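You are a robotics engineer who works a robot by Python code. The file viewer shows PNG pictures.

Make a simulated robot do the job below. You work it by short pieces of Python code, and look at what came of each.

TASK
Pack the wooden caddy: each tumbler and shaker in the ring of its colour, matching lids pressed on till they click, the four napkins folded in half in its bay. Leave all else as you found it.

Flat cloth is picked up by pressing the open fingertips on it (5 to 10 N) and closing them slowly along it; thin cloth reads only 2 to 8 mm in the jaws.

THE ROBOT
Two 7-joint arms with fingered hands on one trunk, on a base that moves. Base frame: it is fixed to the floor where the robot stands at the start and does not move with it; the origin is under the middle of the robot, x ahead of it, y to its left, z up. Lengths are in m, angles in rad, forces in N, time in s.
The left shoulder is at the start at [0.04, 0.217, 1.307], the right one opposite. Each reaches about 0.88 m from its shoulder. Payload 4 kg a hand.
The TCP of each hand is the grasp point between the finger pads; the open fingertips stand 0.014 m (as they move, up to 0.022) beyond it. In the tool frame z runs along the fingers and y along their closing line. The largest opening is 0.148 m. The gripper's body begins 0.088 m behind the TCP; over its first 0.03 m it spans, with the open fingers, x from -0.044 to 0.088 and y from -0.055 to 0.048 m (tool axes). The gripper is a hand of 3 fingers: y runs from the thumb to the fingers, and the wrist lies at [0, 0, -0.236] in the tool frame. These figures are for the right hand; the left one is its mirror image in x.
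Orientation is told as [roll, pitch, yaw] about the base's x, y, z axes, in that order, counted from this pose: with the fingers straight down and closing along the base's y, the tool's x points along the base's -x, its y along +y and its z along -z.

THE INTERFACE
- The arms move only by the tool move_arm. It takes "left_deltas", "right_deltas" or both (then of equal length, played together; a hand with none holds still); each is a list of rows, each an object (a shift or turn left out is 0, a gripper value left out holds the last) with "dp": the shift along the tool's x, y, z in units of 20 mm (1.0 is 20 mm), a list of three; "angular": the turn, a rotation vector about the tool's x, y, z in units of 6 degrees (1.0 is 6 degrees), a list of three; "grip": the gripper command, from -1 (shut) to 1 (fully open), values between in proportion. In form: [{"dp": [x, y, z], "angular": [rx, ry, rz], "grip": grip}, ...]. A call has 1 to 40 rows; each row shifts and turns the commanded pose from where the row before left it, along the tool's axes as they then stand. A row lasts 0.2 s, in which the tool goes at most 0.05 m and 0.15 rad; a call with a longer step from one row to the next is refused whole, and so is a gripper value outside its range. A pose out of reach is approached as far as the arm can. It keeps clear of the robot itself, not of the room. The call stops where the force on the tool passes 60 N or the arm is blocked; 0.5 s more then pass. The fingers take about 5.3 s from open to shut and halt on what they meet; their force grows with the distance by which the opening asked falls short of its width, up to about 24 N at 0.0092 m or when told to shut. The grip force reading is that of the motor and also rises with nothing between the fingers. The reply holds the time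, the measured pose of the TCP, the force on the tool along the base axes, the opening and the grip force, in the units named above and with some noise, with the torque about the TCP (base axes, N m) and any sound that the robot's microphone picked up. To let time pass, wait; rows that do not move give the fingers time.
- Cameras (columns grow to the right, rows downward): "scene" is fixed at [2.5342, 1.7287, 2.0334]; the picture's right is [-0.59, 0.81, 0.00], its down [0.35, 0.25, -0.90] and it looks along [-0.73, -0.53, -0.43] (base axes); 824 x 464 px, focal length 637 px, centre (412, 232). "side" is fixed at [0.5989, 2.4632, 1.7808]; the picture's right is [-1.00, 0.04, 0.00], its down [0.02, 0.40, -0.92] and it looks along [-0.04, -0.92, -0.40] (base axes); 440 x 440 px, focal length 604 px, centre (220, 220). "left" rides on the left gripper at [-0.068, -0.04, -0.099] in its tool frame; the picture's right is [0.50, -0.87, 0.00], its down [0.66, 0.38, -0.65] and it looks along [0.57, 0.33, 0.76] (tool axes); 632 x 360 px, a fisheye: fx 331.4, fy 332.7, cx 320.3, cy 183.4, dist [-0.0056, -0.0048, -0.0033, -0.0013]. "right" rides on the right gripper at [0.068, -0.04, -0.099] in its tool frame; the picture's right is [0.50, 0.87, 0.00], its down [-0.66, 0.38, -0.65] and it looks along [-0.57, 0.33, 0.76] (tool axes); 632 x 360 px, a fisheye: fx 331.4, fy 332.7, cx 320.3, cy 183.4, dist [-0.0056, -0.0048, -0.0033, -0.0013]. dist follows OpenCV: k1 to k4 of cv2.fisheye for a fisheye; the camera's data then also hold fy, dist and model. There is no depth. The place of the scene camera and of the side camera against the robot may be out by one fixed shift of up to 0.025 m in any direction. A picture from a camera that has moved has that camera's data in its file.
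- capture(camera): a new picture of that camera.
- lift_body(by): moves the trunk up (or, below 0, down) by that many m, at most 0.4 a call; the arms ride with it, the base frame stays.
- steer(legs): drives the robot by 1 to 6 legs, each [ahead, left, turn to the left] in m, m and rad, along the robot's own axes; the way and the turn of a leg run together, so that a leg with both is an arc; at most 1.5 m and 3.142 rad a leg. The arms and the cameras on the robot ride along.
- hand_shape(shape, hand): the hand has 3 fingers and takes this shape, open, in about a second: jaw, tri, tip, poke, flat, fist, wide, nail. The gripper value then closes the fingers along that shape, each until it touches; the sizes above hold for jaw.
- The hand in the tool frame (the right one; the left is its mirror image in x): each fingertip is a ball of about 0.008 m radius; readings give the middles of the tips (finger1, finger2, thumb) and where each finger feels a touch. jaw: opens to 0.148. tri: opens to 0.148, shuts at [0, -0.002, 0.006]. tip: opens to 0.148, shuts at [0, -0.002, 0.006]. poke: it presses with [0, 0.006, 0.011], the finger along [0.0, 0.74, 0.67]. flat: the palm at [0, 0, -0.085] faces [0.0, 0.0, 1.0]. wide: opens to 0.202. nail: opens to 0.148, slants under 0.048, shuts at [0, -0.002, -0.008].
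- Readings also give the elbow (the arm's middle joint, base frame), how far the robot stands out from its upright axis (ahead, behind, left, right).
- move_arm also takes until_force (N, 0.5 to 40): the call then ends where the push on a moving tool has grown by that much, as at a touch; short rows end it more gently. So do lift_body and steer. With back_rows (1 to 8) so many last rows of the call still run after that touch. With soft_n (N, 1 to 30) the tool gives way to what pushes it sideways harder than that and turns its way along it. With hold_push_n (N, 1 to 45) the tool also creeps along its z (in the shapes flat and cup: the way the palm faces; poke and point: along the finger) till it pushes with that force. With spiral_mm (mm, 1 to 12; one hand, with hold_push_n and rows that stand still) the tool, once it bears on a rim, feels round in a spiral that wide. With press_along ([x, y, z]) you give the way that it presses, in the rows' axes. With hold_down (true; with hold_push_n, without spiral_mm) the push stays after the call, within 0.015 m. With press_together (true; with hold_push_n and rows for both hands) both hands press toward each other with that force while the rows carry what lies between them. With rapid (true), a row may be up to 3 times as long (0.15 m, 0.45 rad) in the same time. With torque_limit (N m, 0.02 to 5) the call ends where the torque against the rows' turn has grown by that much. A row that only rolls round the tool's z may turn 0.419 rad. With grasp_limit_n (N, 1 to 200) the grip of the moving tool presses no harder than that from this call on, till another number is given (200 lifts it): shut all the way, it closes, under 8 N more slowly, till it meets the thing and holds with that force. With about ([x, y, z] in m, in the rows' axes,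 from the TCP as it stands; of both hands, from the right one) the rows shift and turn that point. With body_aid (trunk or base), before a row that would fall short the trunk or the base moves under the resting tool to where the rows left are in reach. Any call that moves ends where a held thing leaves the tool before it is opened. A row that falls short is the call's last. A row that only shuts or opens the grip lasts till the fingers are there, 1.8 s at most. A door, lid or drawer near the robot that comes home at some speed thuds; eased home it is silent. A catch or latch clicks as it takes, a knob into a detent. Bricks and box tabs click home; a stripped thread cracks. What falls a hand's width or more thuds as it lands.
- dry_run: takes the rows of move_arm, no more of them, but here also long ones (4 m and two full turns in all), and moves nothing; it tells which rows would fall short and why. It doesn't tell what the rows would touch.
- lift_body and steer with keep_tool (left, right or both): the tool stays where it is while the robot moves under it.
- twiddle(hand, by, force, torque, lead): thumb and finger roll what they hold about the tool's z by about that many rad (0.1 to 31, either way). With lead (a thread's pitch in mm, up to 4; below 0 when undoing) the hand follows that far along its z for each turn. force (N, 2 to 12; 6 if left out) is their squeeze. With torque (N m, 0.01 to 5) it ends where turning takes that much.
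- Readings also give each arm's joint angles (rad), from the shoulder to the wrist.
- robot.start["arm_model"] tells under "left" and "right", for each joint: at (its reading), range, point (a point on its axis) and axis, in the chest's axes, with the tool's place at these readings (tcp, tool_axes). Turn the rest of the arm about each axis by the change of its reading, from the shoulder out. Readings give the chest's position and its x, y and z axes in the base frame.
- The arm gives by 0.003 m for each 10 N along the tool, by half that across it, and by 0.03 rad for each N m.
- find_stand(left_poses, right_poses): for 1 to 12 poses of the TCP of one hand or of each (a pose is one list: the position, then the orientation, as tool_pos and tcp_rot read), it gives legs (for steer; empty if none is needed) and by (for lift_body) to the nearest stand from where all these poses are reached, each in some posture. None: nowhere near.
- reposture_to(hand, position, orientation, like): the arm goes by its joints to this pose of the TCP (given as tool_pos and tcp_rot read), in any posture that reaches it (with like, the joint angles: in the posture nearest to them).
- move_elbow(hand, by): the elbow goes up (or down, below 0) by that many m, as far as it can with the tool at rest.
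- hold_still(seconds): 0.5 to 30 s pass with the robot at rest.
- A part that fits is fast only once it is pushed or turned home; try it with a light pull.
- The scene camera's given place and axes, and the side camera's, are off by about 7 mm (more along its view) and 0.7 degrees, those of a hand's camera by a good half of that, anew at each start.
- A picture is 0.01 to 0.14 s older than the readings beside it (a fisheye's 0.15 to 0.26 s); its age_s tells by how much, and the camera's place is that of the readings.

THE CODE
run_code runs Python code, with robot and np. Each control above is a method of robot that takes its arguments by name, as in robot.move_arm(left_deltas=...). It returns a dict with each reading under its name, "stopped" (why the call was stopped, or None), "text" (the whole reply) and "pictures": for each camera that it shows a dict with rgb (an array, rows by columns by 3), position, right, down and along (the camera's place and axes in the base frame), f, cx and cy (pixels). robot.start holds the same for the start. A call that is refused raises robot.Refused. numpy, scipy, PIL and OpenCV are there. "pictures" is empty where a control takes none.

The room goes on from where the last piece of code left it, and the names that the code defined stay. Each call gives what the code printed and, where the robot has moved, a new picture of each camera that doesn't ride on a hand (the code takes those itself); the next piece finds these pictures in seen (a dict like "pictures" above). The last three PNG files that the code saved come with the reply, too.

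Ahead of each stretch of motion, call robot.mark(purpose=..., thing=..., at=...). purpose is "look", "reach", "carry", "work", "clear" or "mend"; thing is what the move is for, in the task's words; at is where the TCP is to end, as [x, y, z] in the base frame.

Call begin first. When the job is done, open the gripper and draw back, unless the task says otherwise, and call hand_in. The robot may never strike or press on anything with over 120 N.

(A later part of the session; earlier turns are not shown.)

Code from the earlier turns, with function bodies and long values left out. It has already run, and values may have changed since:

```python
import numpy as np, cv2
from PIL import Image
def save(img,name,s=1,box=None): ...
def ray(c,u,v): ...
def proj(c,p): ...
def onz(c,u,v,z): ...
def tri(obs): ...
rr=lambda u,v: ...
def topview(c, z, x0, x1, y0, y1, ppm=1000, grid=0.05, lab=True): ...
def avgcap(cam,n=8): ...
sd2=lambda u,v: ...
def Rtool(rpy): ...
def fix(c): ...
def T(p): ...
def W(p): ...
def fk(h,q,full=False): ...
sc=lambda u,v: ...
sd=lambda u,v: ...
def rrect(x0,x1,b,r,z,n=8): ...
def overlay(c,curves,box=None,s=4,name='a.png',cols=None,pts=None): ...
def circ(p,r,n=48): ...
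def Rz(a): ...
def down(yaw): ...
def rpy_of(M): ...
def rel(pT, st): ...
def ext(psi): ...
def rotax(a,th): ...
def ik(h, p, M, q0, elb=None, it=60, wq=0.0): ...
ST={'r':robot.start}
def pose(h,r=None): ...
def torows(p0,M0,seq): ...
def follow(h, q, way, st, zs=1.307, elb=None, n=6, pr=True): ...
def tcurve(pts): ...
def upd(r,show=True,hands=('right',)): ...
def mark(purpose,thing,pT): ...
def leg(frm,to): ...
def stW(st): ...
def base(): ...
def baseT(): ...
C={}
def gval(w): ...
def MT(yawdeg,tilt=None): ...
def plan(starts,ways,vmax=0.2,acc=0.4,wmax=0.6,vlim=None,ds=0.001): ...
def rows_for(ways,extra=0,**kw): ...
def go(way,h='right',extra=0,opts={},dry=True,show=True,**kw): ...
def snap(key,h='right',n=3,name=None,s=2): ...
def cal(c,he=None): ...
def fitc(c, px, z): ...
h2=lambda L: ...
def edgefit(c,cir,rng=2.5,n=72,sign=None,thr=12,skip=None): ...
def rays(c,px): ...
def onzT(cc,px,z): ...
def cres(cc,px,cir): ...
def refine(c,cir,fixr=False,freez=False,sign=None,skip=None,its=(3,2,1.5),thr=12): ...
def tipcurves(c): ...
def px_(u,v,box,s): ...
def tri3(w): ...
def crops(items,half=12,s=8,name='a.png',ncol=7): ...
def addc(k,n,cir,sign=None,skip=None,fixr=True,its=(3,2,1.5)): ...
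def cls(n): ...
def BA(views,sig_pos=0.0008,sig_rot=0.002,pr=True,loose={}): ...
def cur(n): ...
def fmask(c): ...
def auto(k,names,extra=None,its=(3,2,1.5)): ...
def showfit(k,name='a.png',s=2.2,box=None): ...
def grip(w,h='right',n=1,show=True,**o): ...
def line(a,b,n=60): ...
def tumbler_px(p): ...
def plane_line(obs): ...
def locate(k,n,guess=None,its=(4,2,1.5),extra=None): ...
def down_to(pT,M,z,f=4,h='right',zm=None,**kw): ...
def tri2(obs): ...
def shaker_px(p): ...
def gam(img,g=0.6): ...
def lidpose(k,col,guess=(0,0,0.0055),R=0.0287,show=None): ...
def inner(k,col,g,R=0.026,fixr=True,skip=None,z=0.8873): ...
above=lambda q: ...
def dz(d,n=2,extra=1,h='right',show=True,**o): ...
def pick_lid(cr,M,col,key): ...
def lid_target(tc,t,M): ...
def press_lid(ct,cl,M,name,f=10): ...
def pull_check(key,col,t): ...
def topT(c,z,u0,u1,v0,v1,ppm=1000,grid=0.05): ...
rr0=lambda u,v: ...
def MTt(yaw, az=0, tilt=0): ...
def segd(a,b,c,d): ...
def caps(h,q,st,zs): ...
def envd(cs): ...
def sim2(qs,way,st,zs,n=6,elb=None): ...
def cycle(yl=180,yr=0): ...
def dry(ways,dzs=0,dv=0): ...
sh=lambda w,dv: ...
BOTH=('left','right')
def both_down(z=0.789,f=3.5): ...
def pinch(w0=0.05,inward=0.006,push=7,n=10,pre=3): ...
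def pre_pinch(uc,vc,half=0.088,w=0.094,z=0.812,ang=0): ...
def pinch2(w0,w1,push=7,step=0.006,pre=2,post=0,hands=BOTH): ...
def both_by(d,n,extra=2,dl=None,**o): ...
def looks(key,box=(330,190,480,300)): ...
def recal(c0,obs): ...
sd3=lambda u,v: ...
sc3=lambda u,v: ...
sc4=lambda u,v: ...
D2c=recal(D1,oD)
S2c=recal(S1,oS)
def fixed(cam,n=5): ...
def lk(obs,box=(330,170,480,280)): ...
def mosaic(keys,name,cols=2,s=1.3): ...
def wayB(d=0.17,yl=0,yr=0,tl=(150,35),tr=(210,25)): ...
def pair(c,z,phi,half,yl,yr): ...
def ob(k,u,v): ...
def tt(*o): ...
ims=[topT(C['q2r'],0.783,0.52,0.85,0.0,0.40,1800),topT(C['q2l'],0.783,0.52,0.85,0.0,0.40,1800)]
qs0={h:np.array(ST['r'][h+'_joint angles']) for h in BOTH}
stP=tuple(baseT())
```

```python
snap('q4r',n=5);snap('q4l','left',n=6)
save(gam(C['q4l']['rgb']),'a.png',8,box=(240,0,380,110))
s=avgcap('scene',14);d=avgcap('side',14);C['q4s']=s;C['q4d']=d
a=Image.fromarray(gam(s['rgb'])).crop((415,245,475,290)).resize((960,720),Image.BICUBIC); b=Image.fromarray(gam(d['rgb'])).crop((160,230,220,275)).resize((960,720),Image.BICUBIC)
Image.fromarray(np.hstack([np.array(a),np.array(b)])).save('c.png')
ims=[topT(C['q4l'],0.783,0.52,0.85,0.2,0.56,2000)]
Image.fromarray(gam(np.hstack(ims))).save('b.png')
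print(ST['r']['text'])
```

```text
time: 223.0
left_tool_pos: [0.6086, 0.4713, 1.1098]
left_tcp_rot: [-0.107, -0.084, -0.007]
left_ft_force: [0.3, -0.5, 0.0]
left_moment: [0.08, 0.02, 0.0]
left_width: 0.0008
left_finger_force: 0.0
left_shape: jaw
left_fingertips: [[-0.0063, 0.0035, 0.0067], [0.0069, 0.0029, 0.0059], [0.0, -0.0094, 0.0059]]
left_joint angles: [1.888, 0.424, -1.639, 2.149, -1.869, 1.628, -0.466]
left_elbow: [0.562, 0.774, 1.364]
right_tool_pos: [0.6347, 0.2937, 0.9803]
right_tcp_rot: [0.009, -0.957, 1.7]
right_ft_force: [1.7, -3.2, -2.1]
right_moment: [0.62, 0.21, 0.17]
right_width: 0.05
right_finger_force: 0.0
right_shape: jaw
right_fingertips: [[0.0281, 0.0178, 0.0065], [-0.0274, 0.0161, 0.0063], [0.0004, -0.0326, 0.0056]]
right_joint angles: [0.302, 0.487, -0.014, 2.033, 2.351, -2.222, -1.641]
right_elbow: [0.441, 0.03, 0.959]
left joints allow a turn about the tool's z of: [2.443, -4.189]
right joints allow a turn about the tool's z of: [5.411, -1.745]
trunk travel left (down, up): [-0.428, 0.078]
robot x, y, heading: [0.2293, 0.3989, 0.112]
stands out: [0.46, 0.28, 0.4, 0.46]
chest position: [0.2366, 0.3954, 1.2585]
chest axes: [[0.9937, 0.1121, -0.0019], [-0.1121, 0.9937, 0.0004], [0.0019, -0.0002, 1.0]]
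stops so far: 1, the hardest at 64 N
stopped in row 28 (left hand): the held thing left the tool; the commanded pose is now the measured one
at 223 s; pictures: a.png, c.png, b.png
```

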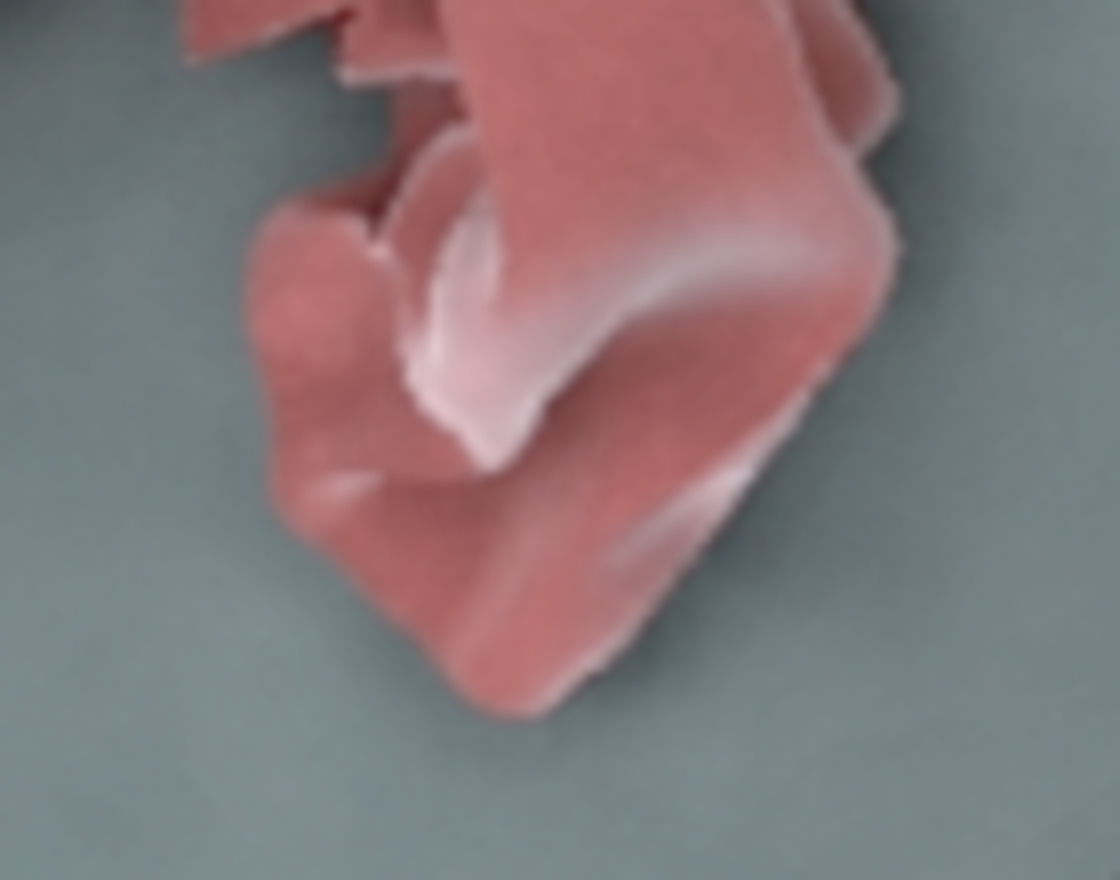

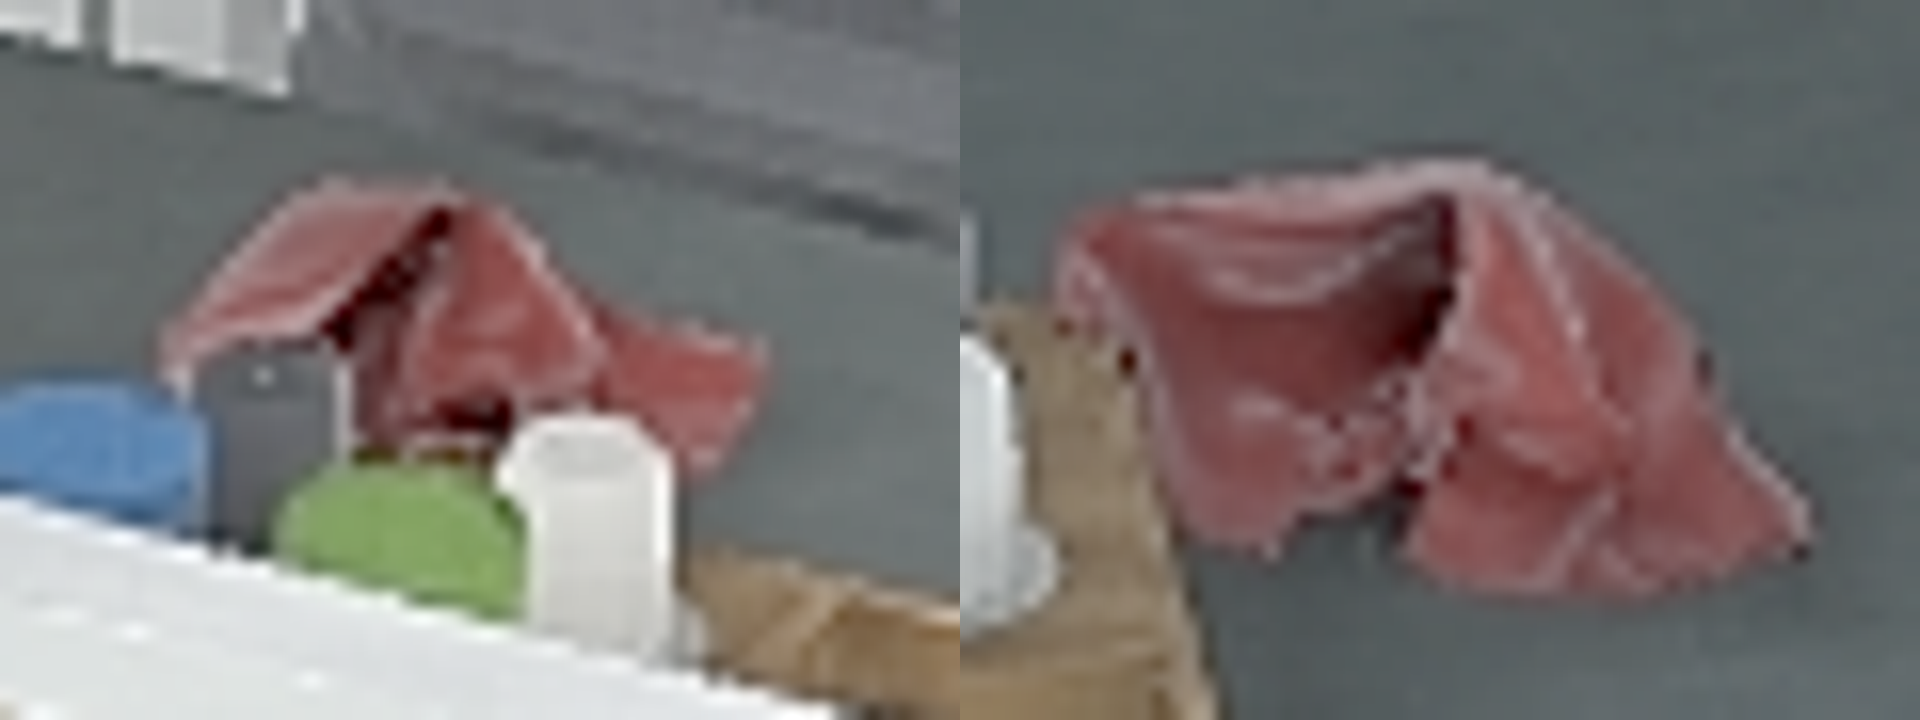

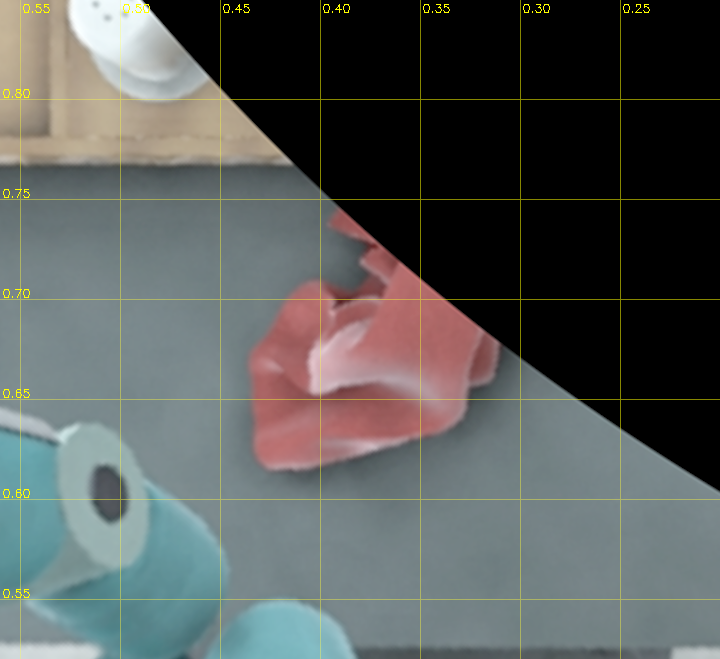

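```python
mark('mend','red napkin: come in over the heap to take a corner',(0.70,0.43,0.97))
go({'left':[((0.70,0.44,0.98),MT(105),0.09)],'right':[((0.69,0.255,0.98),MT(60),0.09)]},vmax=0.15,wmax=0.7,extra=3)
looks('q5',box=(370,190,520,300))
```

```text
rows 19
t 227.5 stopped: None | base [0.2293, 0.3989, 0.112] chest z 1.2588
  left T [0.6997 0.4404 0.9799] rpy [ -0.2   0.1 105. ] F [-0.3, -0.6, -0.1] M [0.09, -0.07, 0.02] w 0.0892 gf 0.0 q [1.508, 0.518, -1.637, 2.07, -2.248, 1.827, 1.274] elb [0.67 0.72 1.24]
  right T [0.6901 0.2552 0.9798] rpy [-0.2  0.2 60.2] F [-0.4, 0.3, 0.1] M [-0.06, -0.08, -0.01] w 0.0892 gf 0.1 q [1.173, 0.461, -1.211, 2.077, 2.253, -2.423, -0.215] elb [ 0.63 -0.01  1.14]
  extra {'left_mean force': [-0.36, -0.45, 0.12], 'right_mean force': [-0.42, 0.19, -0.05], "left joints allow a turn about the tool's z of": [4.538, -2.269], "right joints allow a turn about the tool's z of": [3.665, -2.967], 'stops so far': '1, the hardest at 64 N'}
at 228 s; pictures: scene, side, a.png, b.png, c.png
```

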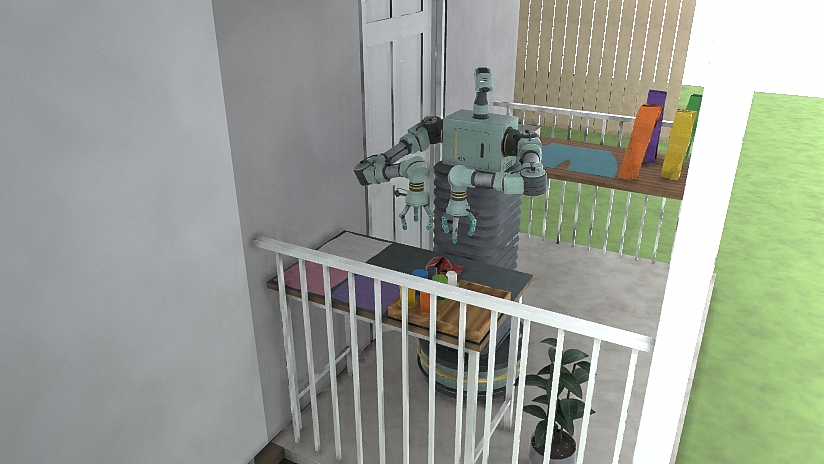

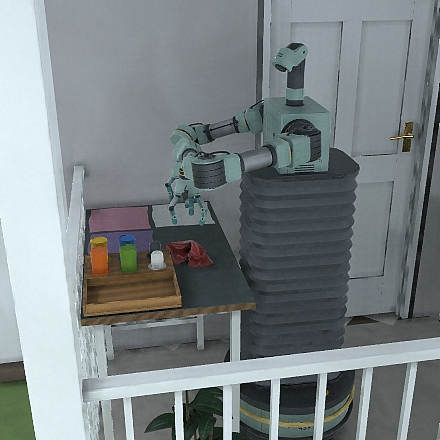

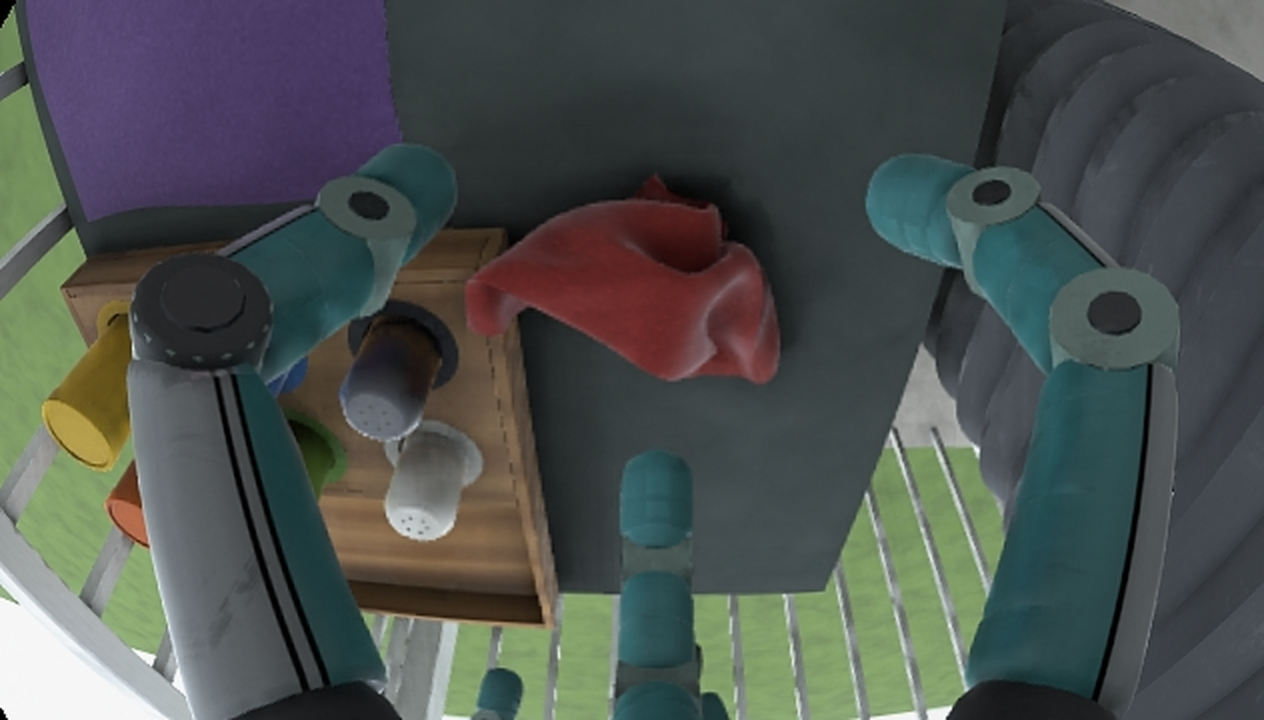

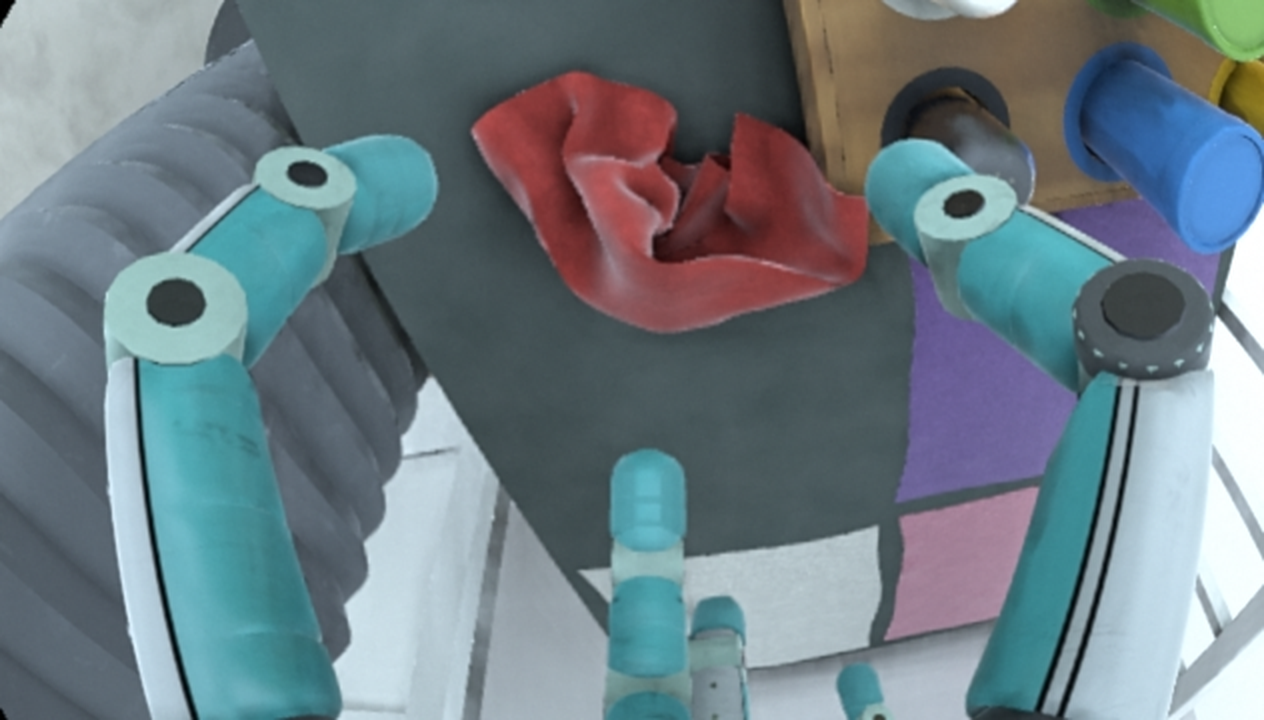

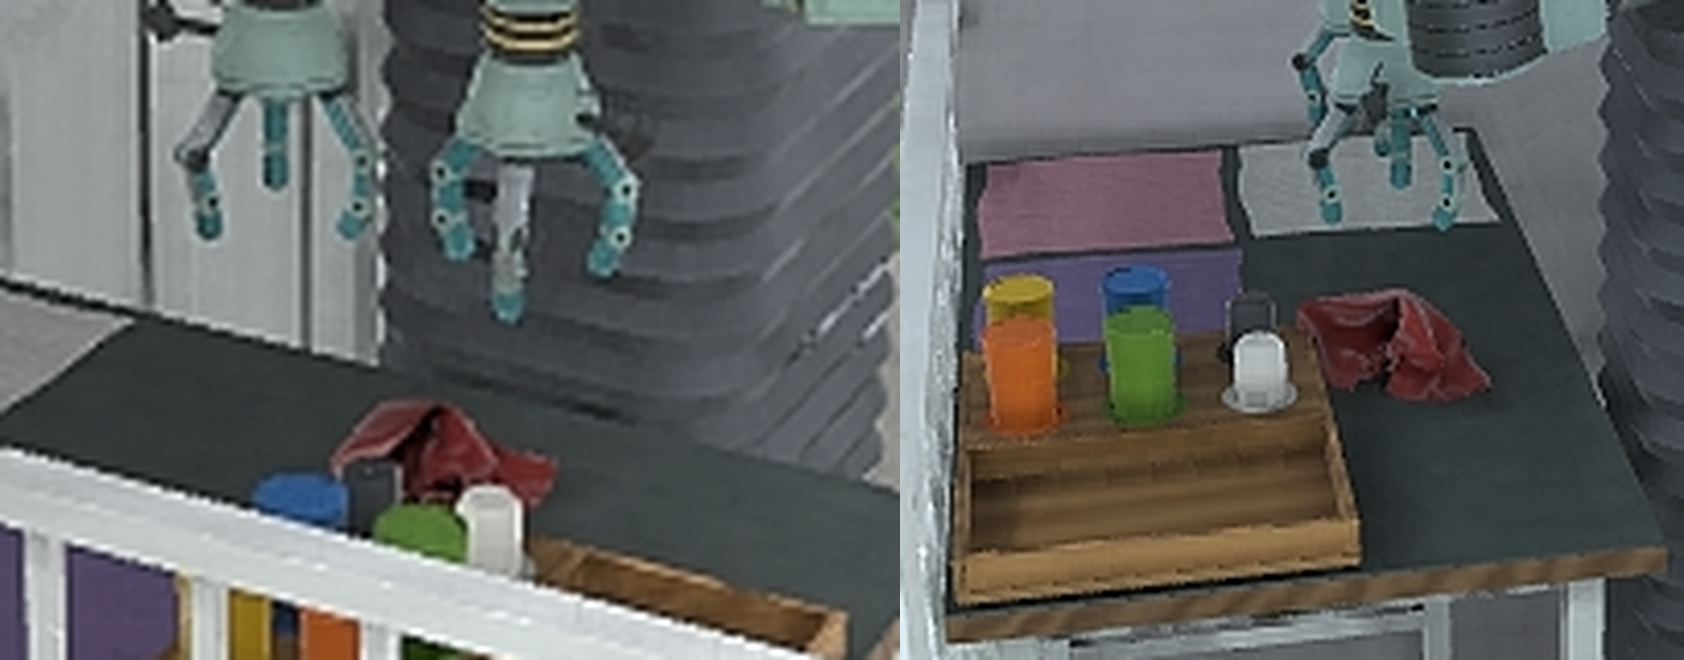

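```python
snap('q6r',n=8);snap('q6l','left',n=8)
def big(k,box,s,name):
    im=Image.fromarray(C[k]['rgb']).crop(box); a=np.array(im.resize((im.width*s,im.height*s),Image.BICUBIC)).astype(float)
    a=255*np.clip(a/np.percentile(a,99.5),0,1)**0.8
    Image.fromarray(a.astype(np.uint8)).save(name); BX[k]=(box,s)
BX={}
big('q6r',(220,70,410,205),8,'a.png'); big('q6l',(225,20,445,180),7,'b.png')
```

```text
at 228 s; pictures: a.png, b.png
```

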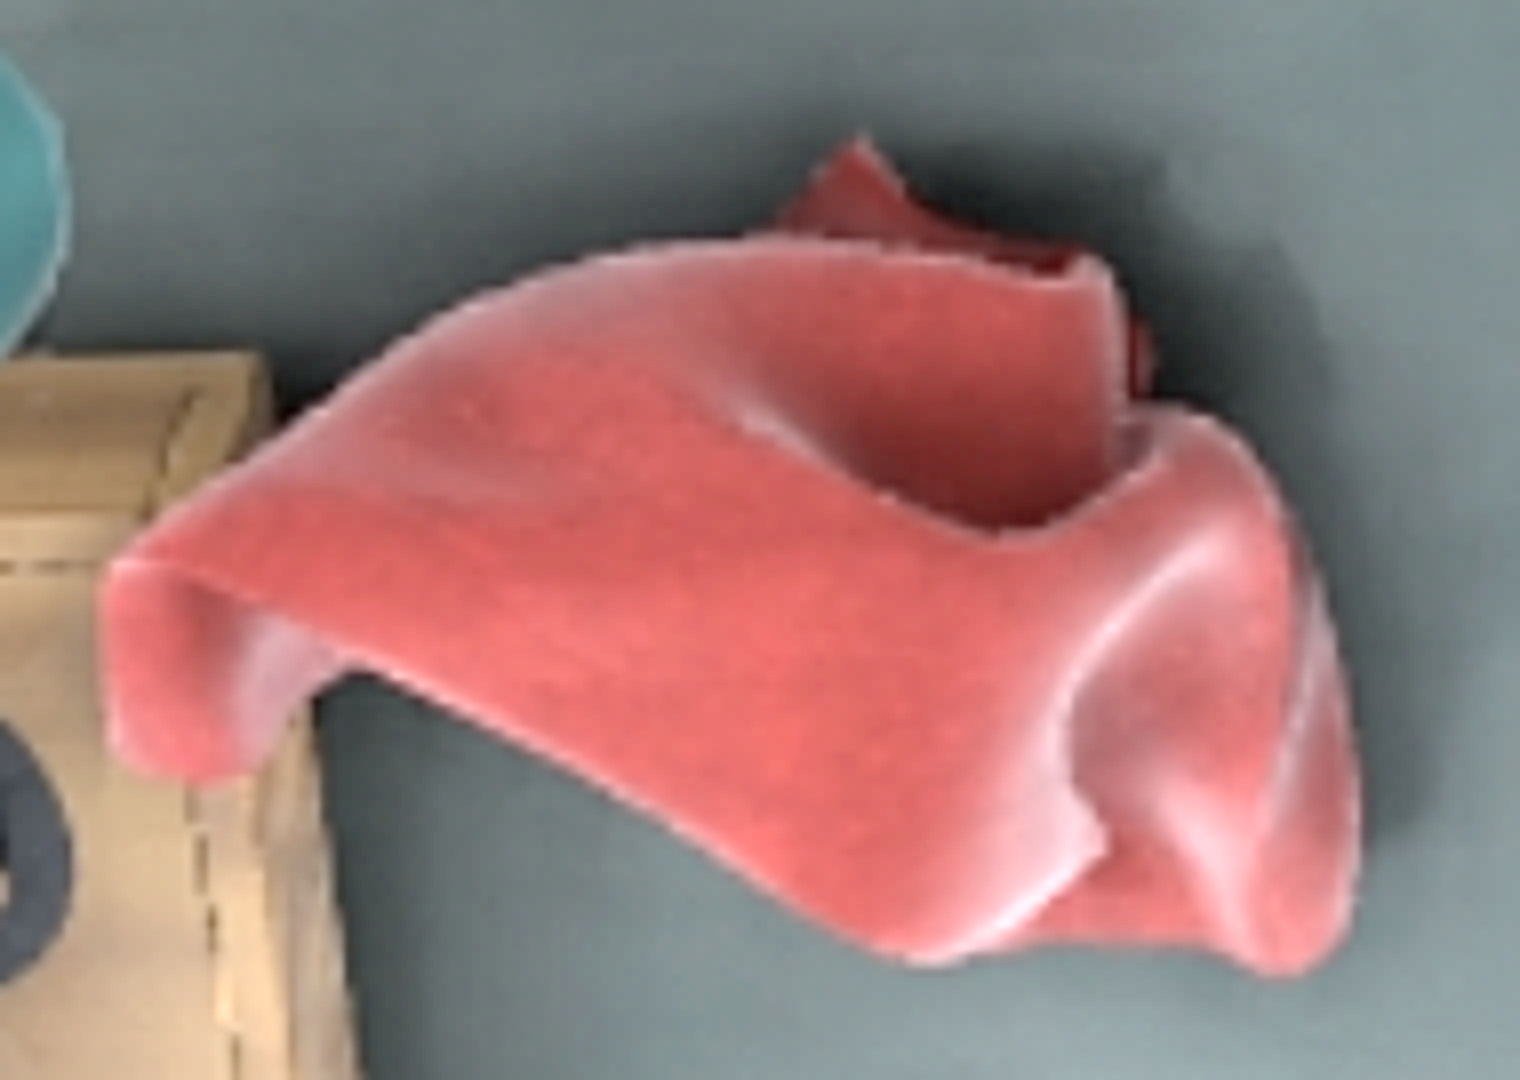

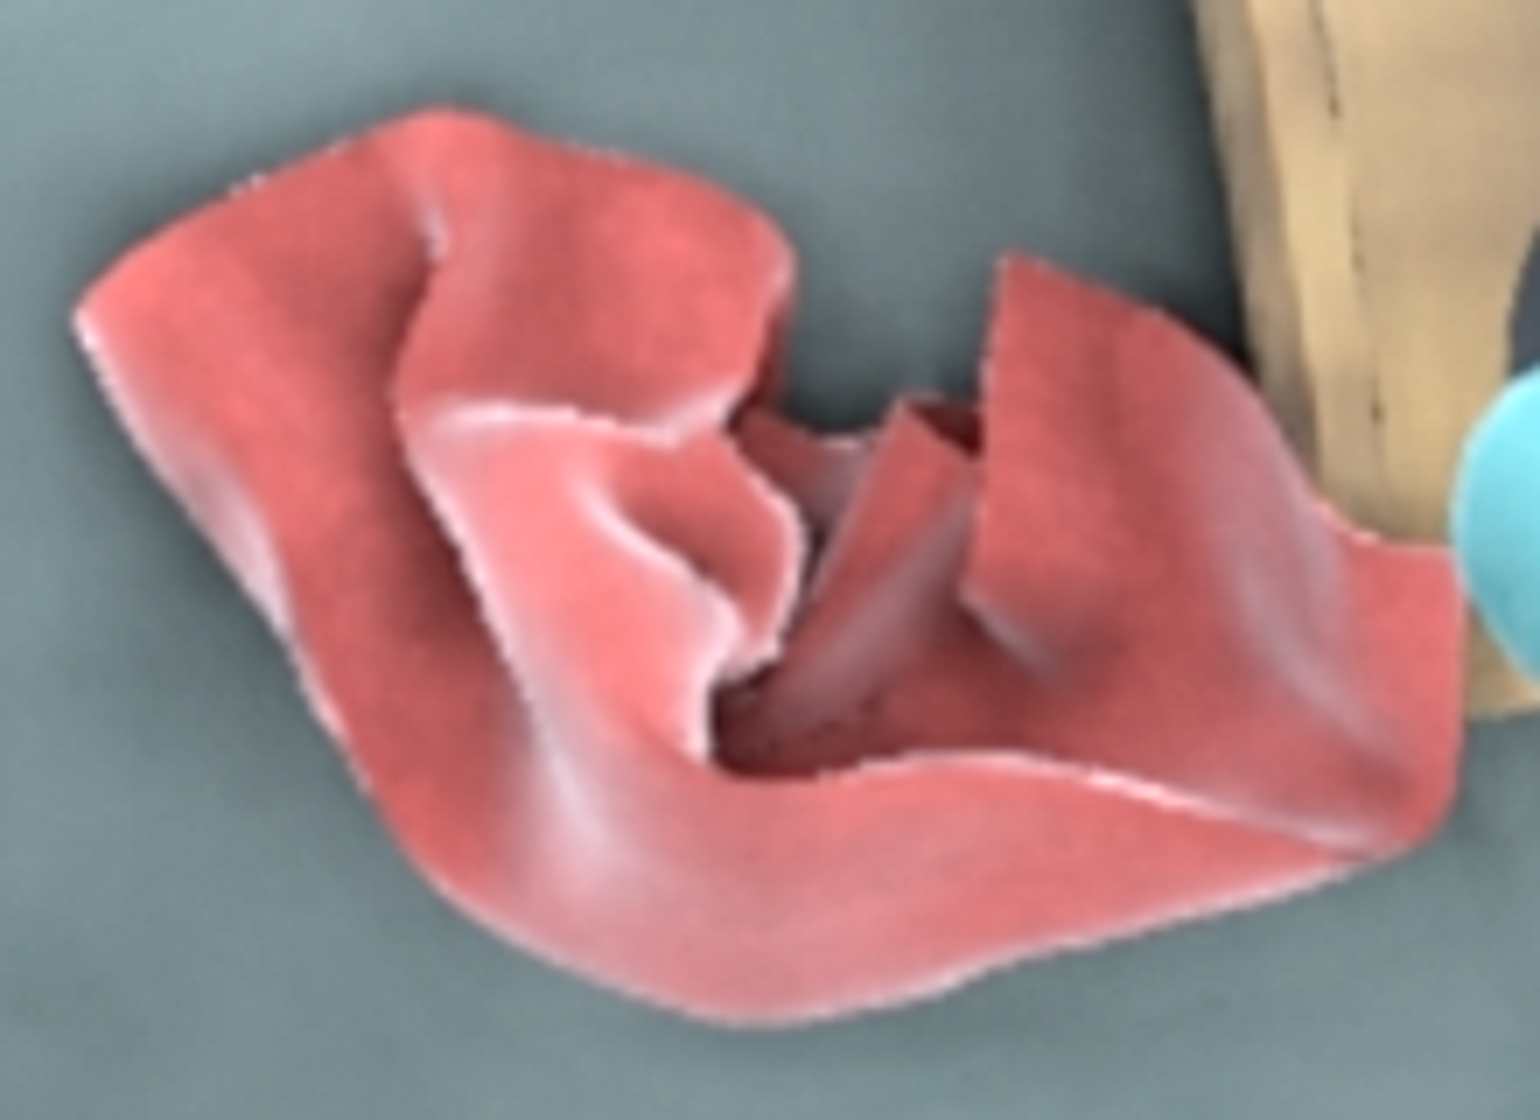

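```python
def obx(k,u,v):
    box,s=BX[k]
    c=S2c if k[-1]=='s' else D2c if k[-1]=='d' else cal(C[k])
    return (c,box[0]+(u+.5)/s-.5,box[1]+(v+.5)/s-.5)
def tx(*o):
    p,e=tri([obx(*x) for x in o]); return np.round(T(p),3).tolist(),float(np.round(np.abs(e).max(),1))
def zx(k,u,v,z): return np.round(T(onz(*obx(k,u,v),z)),3).tolist()
BX['q4d']=((160-60,230,220,275),16); BX['q4s']=((415,245,475,290),16); BX['q4l']=((240,0,380,110),8)
print('K1',tx(('q6l',1010,255),('q4l',195,62)),tx(('q6l',1010,255),('q4l',195,62),('q4d',1270,555)))
print('pleat',tx(('q6l',905,402),('q4l',340,75)))
print('left tip',tx(('q6l',78,315),('q4l',520,712),('q6r',1285,972)),tx(('q6l',78,315),('q4d',1808,530)))
print('rim end',tx(('q6l',1400,850),('q6r',115,565)))
print('rim end2',tx(('q6l',1455,550),('q6r',125,765)))
print('top',tx(('q6l',720,770),('q6r',910,962)),tx(('q6l',720,770),('q4d',1455,195)),tx(('q6l',720,770),('q4s',445,205)))
print('peak',tx(('q6l',405,420),('q4l',490,468)),tx(('q6l',405,420),('q6r',1103,850)))
print('K2',zx('q6r',860,135,0.783))
print('lobe',zx('q6l',790,260,0.785),zx('q6l',440,108,0.785))
```

```text
K1 ([0.738, 0.399, 0.756], 0.6) ([0.737, 0.4, 0.776], 5.5)
pleat ([0.719, 0.381, 0.761], 0.3)
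left tip ([0.62, 0.433, 0.792], 4.5) ([0.618, 0.437, 0.792], 0.4)
rim end ([0.771, 0.338, 0.837], 1.4)
rim end2 ([0.781, 0.375, 0.826], 2.2)
top ([0.686, 0.381, 0.853], 4.0) ([0.69, 0.384, 0.857], 0.0) ([0.689, 0.377, 0.851], 2.7)
peak ([0.652, 0.405, 0.78], 0.8) ([0.654, 0.411, 0.796], 1.0)
K2 [0.689, 0.311, 0.783]
lobe [0.709, 0.415, 0.785] [0.671, 0.448, 0.785]
at 228 s; pictures: none, as the robot has not moved
```

```python
print('top',tx(('q6r',910,962),('q4d',1455,195),('q4s',445,205)))
print('roof back',tx(('q6r',1000,540),('q6l',760,1020)),tx(('q6r',1000,540),('q4s',330,185)),tx(('q6r',1000,540),('q4d',1450,160)))
print('shoulder',tx(('q6r',1230,500),('q6l',430,880)),tx(('q6r',1230,500),('q4l',890,250)))
print('desc edge',tx(('q6l',780,655),('q4d',1460,290)),tx(('q6l',800,530),('q4d',1440,370)),tx(('q6l',735,425),('q4d',1450,430)))
print('desc edge',tx(('q6l',800,530),('q4s',410,350)),tx(('q6l',735,425),('q4s',395,420)),tx(('q6l',800,530),('q4l',440,130)))
for yaw in (0,60):
    P0=np.array([0.684,0.373,0.838]); M=MT(yaw); r=0.038
    tips=[W(P0+M@np.array(t)) for t in ([0.866*r,0.5*r,0.006],[-0.866*r,0.5*r,0.006],[0,-r,0.006],[0,0,0.006])]
    a=overlay(cal(C['q6r']),[],box=(220,70,410,215),s=4,name=None,pts=tips)
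    b=overlay(cal(C['q6l']),[],box=(225,20,445,165),s=4,name=None,pts=tips)
    Image.fromarray(gam(np.hstack([a,b]))).save('a.png' if yaw==0 else 'b.png')
```

```text
top ([0.687, 0.377, 0.854], 4.5)
roof back ([0.678, 0.333, 0.838], 5.0) ([0.673, 0.334, 0.839], 1.1) ([0.679, 0.331, 0.841], 5.5)
shoulder ([0.641, 0.347, 0.807], 2.4) ([0.649, 0.332, 0.831], 1.3)
desc edge ([0.693, 0.384, 0.833], 5.0) ([0.699, 0.392, 0.818], 4.3) ([0.696, 0.404, 0.808], 1.7)
desc edge ([0.704, 0.381, 0.814], 8.4) ([0.699, 0.381, 0.789], 13.0) ([0.701, 0.374, 0.78], 1.0)
at 228 s; pictures: a.png, b.png
```

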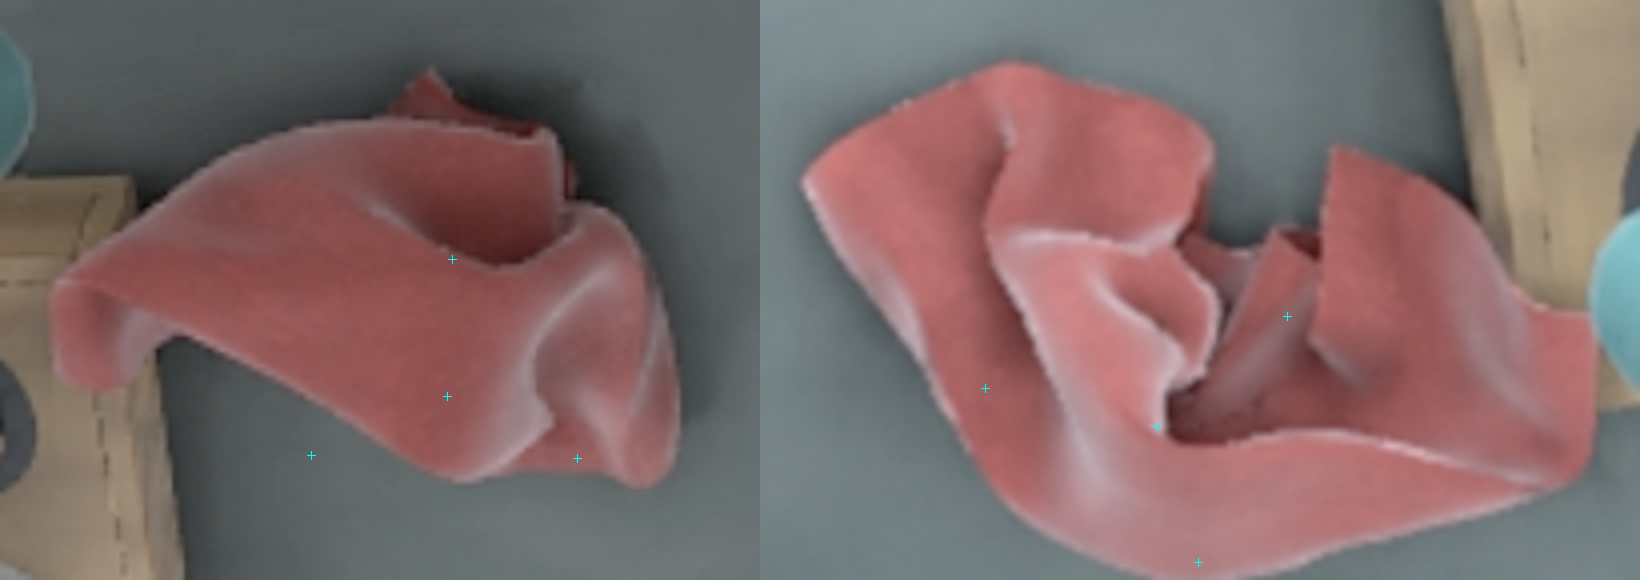

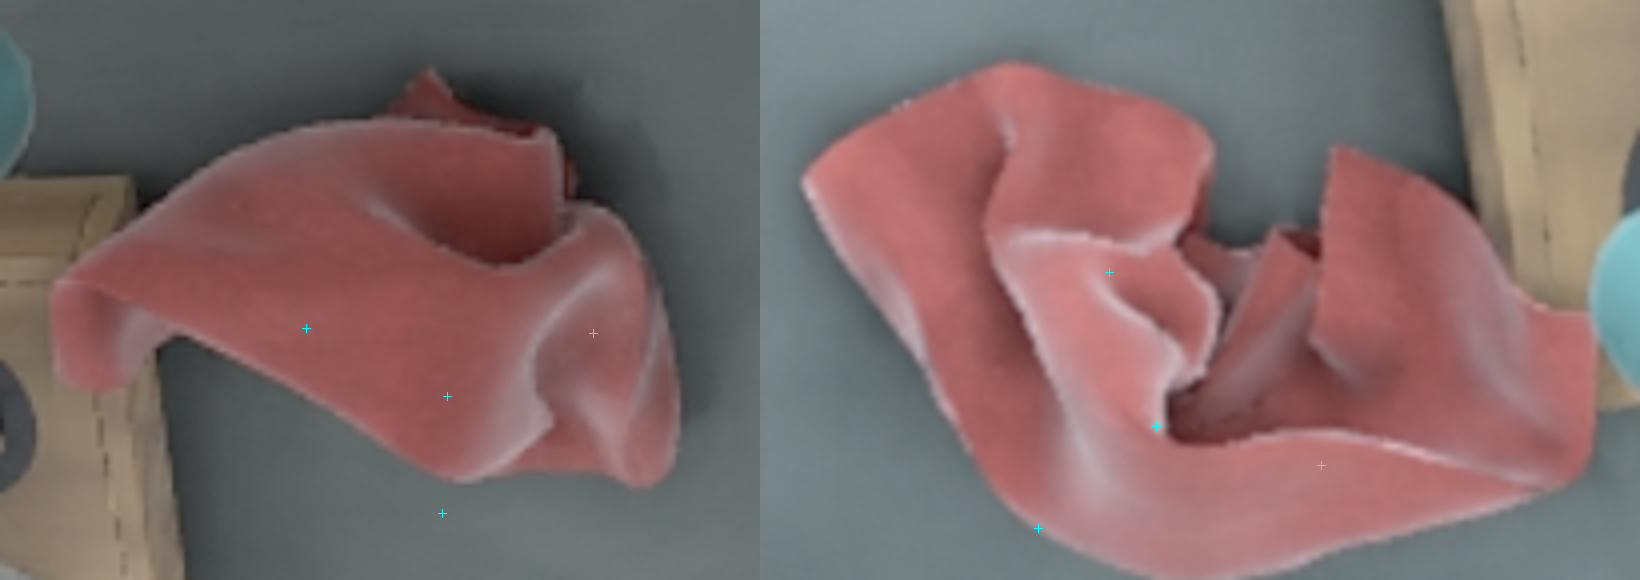

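```python
qs0={h:np.array(ST['r'][h+'_joint angles']) for h in BOTH}
wy=[('a',{'left':((0.69,0.54,0.98),MTt(95,90,35),0.05),'right':((0.683,0.372,0.915),MT(5),0.06)}),
    ('b',{'left':((0.68,0.56,0.98),MTt(90,90,55),0.05),'right':((0.681,0.376,0.839),MT(5),0.06)})]
sim2(qs0,[(n,{h:x[:2] for h,x in d.items()}) for n,d in wy]+[('lift',{'left':((0.68,0.56,0.98),MTt(90,90,55)),'right':((0.66,0.36,1.13),MTt(50,-120,8))})],stP,1.2596)
mark('reach','red napkin: peak of its free edge',(0.681,0.376,0.839))
go({h:[w[1][h] for w in wy] for h in BOTH},vmax=0.15,wmax=0.7,vlim=[None,0.08],extra=3)
looks('q7',box=(370,190,520,300))
```

```text
a arms 0.07 wr-wr
    left  [ 1.16  1.13 -1.36  2.08 -1.74  1.21  0.61] err 0.000 mg 0.43(j4) elb [0.51 0.89 1.19] 0.133 fing-cup
    right [ 1.14  0.18 -1.4   1.82  1.94 -2.18  0.65] err 0.000 mg 0.58(j2) elb [0.65 0.1  1.11] 0.092 fing-cup
b arms 0.092 fing-fing
    left  [ 0.91  1.25 -1.24  1.94 -1.2   1.02 -0.  ] err 0.000 mg 0.57(j4) elb [0.46 0.91 1.18] 0.142 cam-table
    right [ 0.95  0.16 -1.38  1.71  1.7  -2.13  0.49] err 0.000 mg 0.56(j2) elb [0.61 0.11 1.05] 0.067 fing-cup
lift arms 0.118 fing-fing
    left  [ 0.91  1.25 -1.24  1.94 -1.2   1.02 -0.  ] err 0.000 mg 0.57(j4) elb [0.46 0.91 1.18] 0.142 cam-table
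    right [ 1.55  0.24 -1.18  2.05  2.48 -2.3   0.17] err 0.000 mg 0.38(j5) elb [0.68 0.07 1.26] 0.084 fing-cup
rows 17
t 231.8 stopped: None | base [0.2293, 0.3989, 0.112] chest z 1.2584
  left T [0.6794 0.5596 0.9805] rpy [ 0.  54.6 90. ] F [1.4, -1.4, 0.8] M [0.3, 0.13, -0.17] w 0.0488 gf 0.0 q [0.906, 1.272, -1.237, 1.976, -1.21, 1.005, 0.017] elb [0.46 0.91 1.18]
  right T [0.6818 0.376  0.8395] rpy [-0.1  0.   4.8] F [-0.9, 0.2, 0.3] M [-0.05, -0.14, -0.01] w 0.06 gf 0.0 q [0.967, 0.159, -1.412, 1.738, 1.71, -2.112, 0.527] elb [0.62 0.1  1.05]
  extra {'left_mean force': [1.4, -1.88, 0.86], 'right_mean force': [-0.46, 0.32, 0.01], "left joints allow a turn about the tool's z of": [2.967, -3.142], "right joints allow a turn about the tool's z of": [2.443, -3.665], 'stops so far': '1, the hardest at 64 N'}
at 232 s; pictures: scene, side, a.png, b.png, c.png
```

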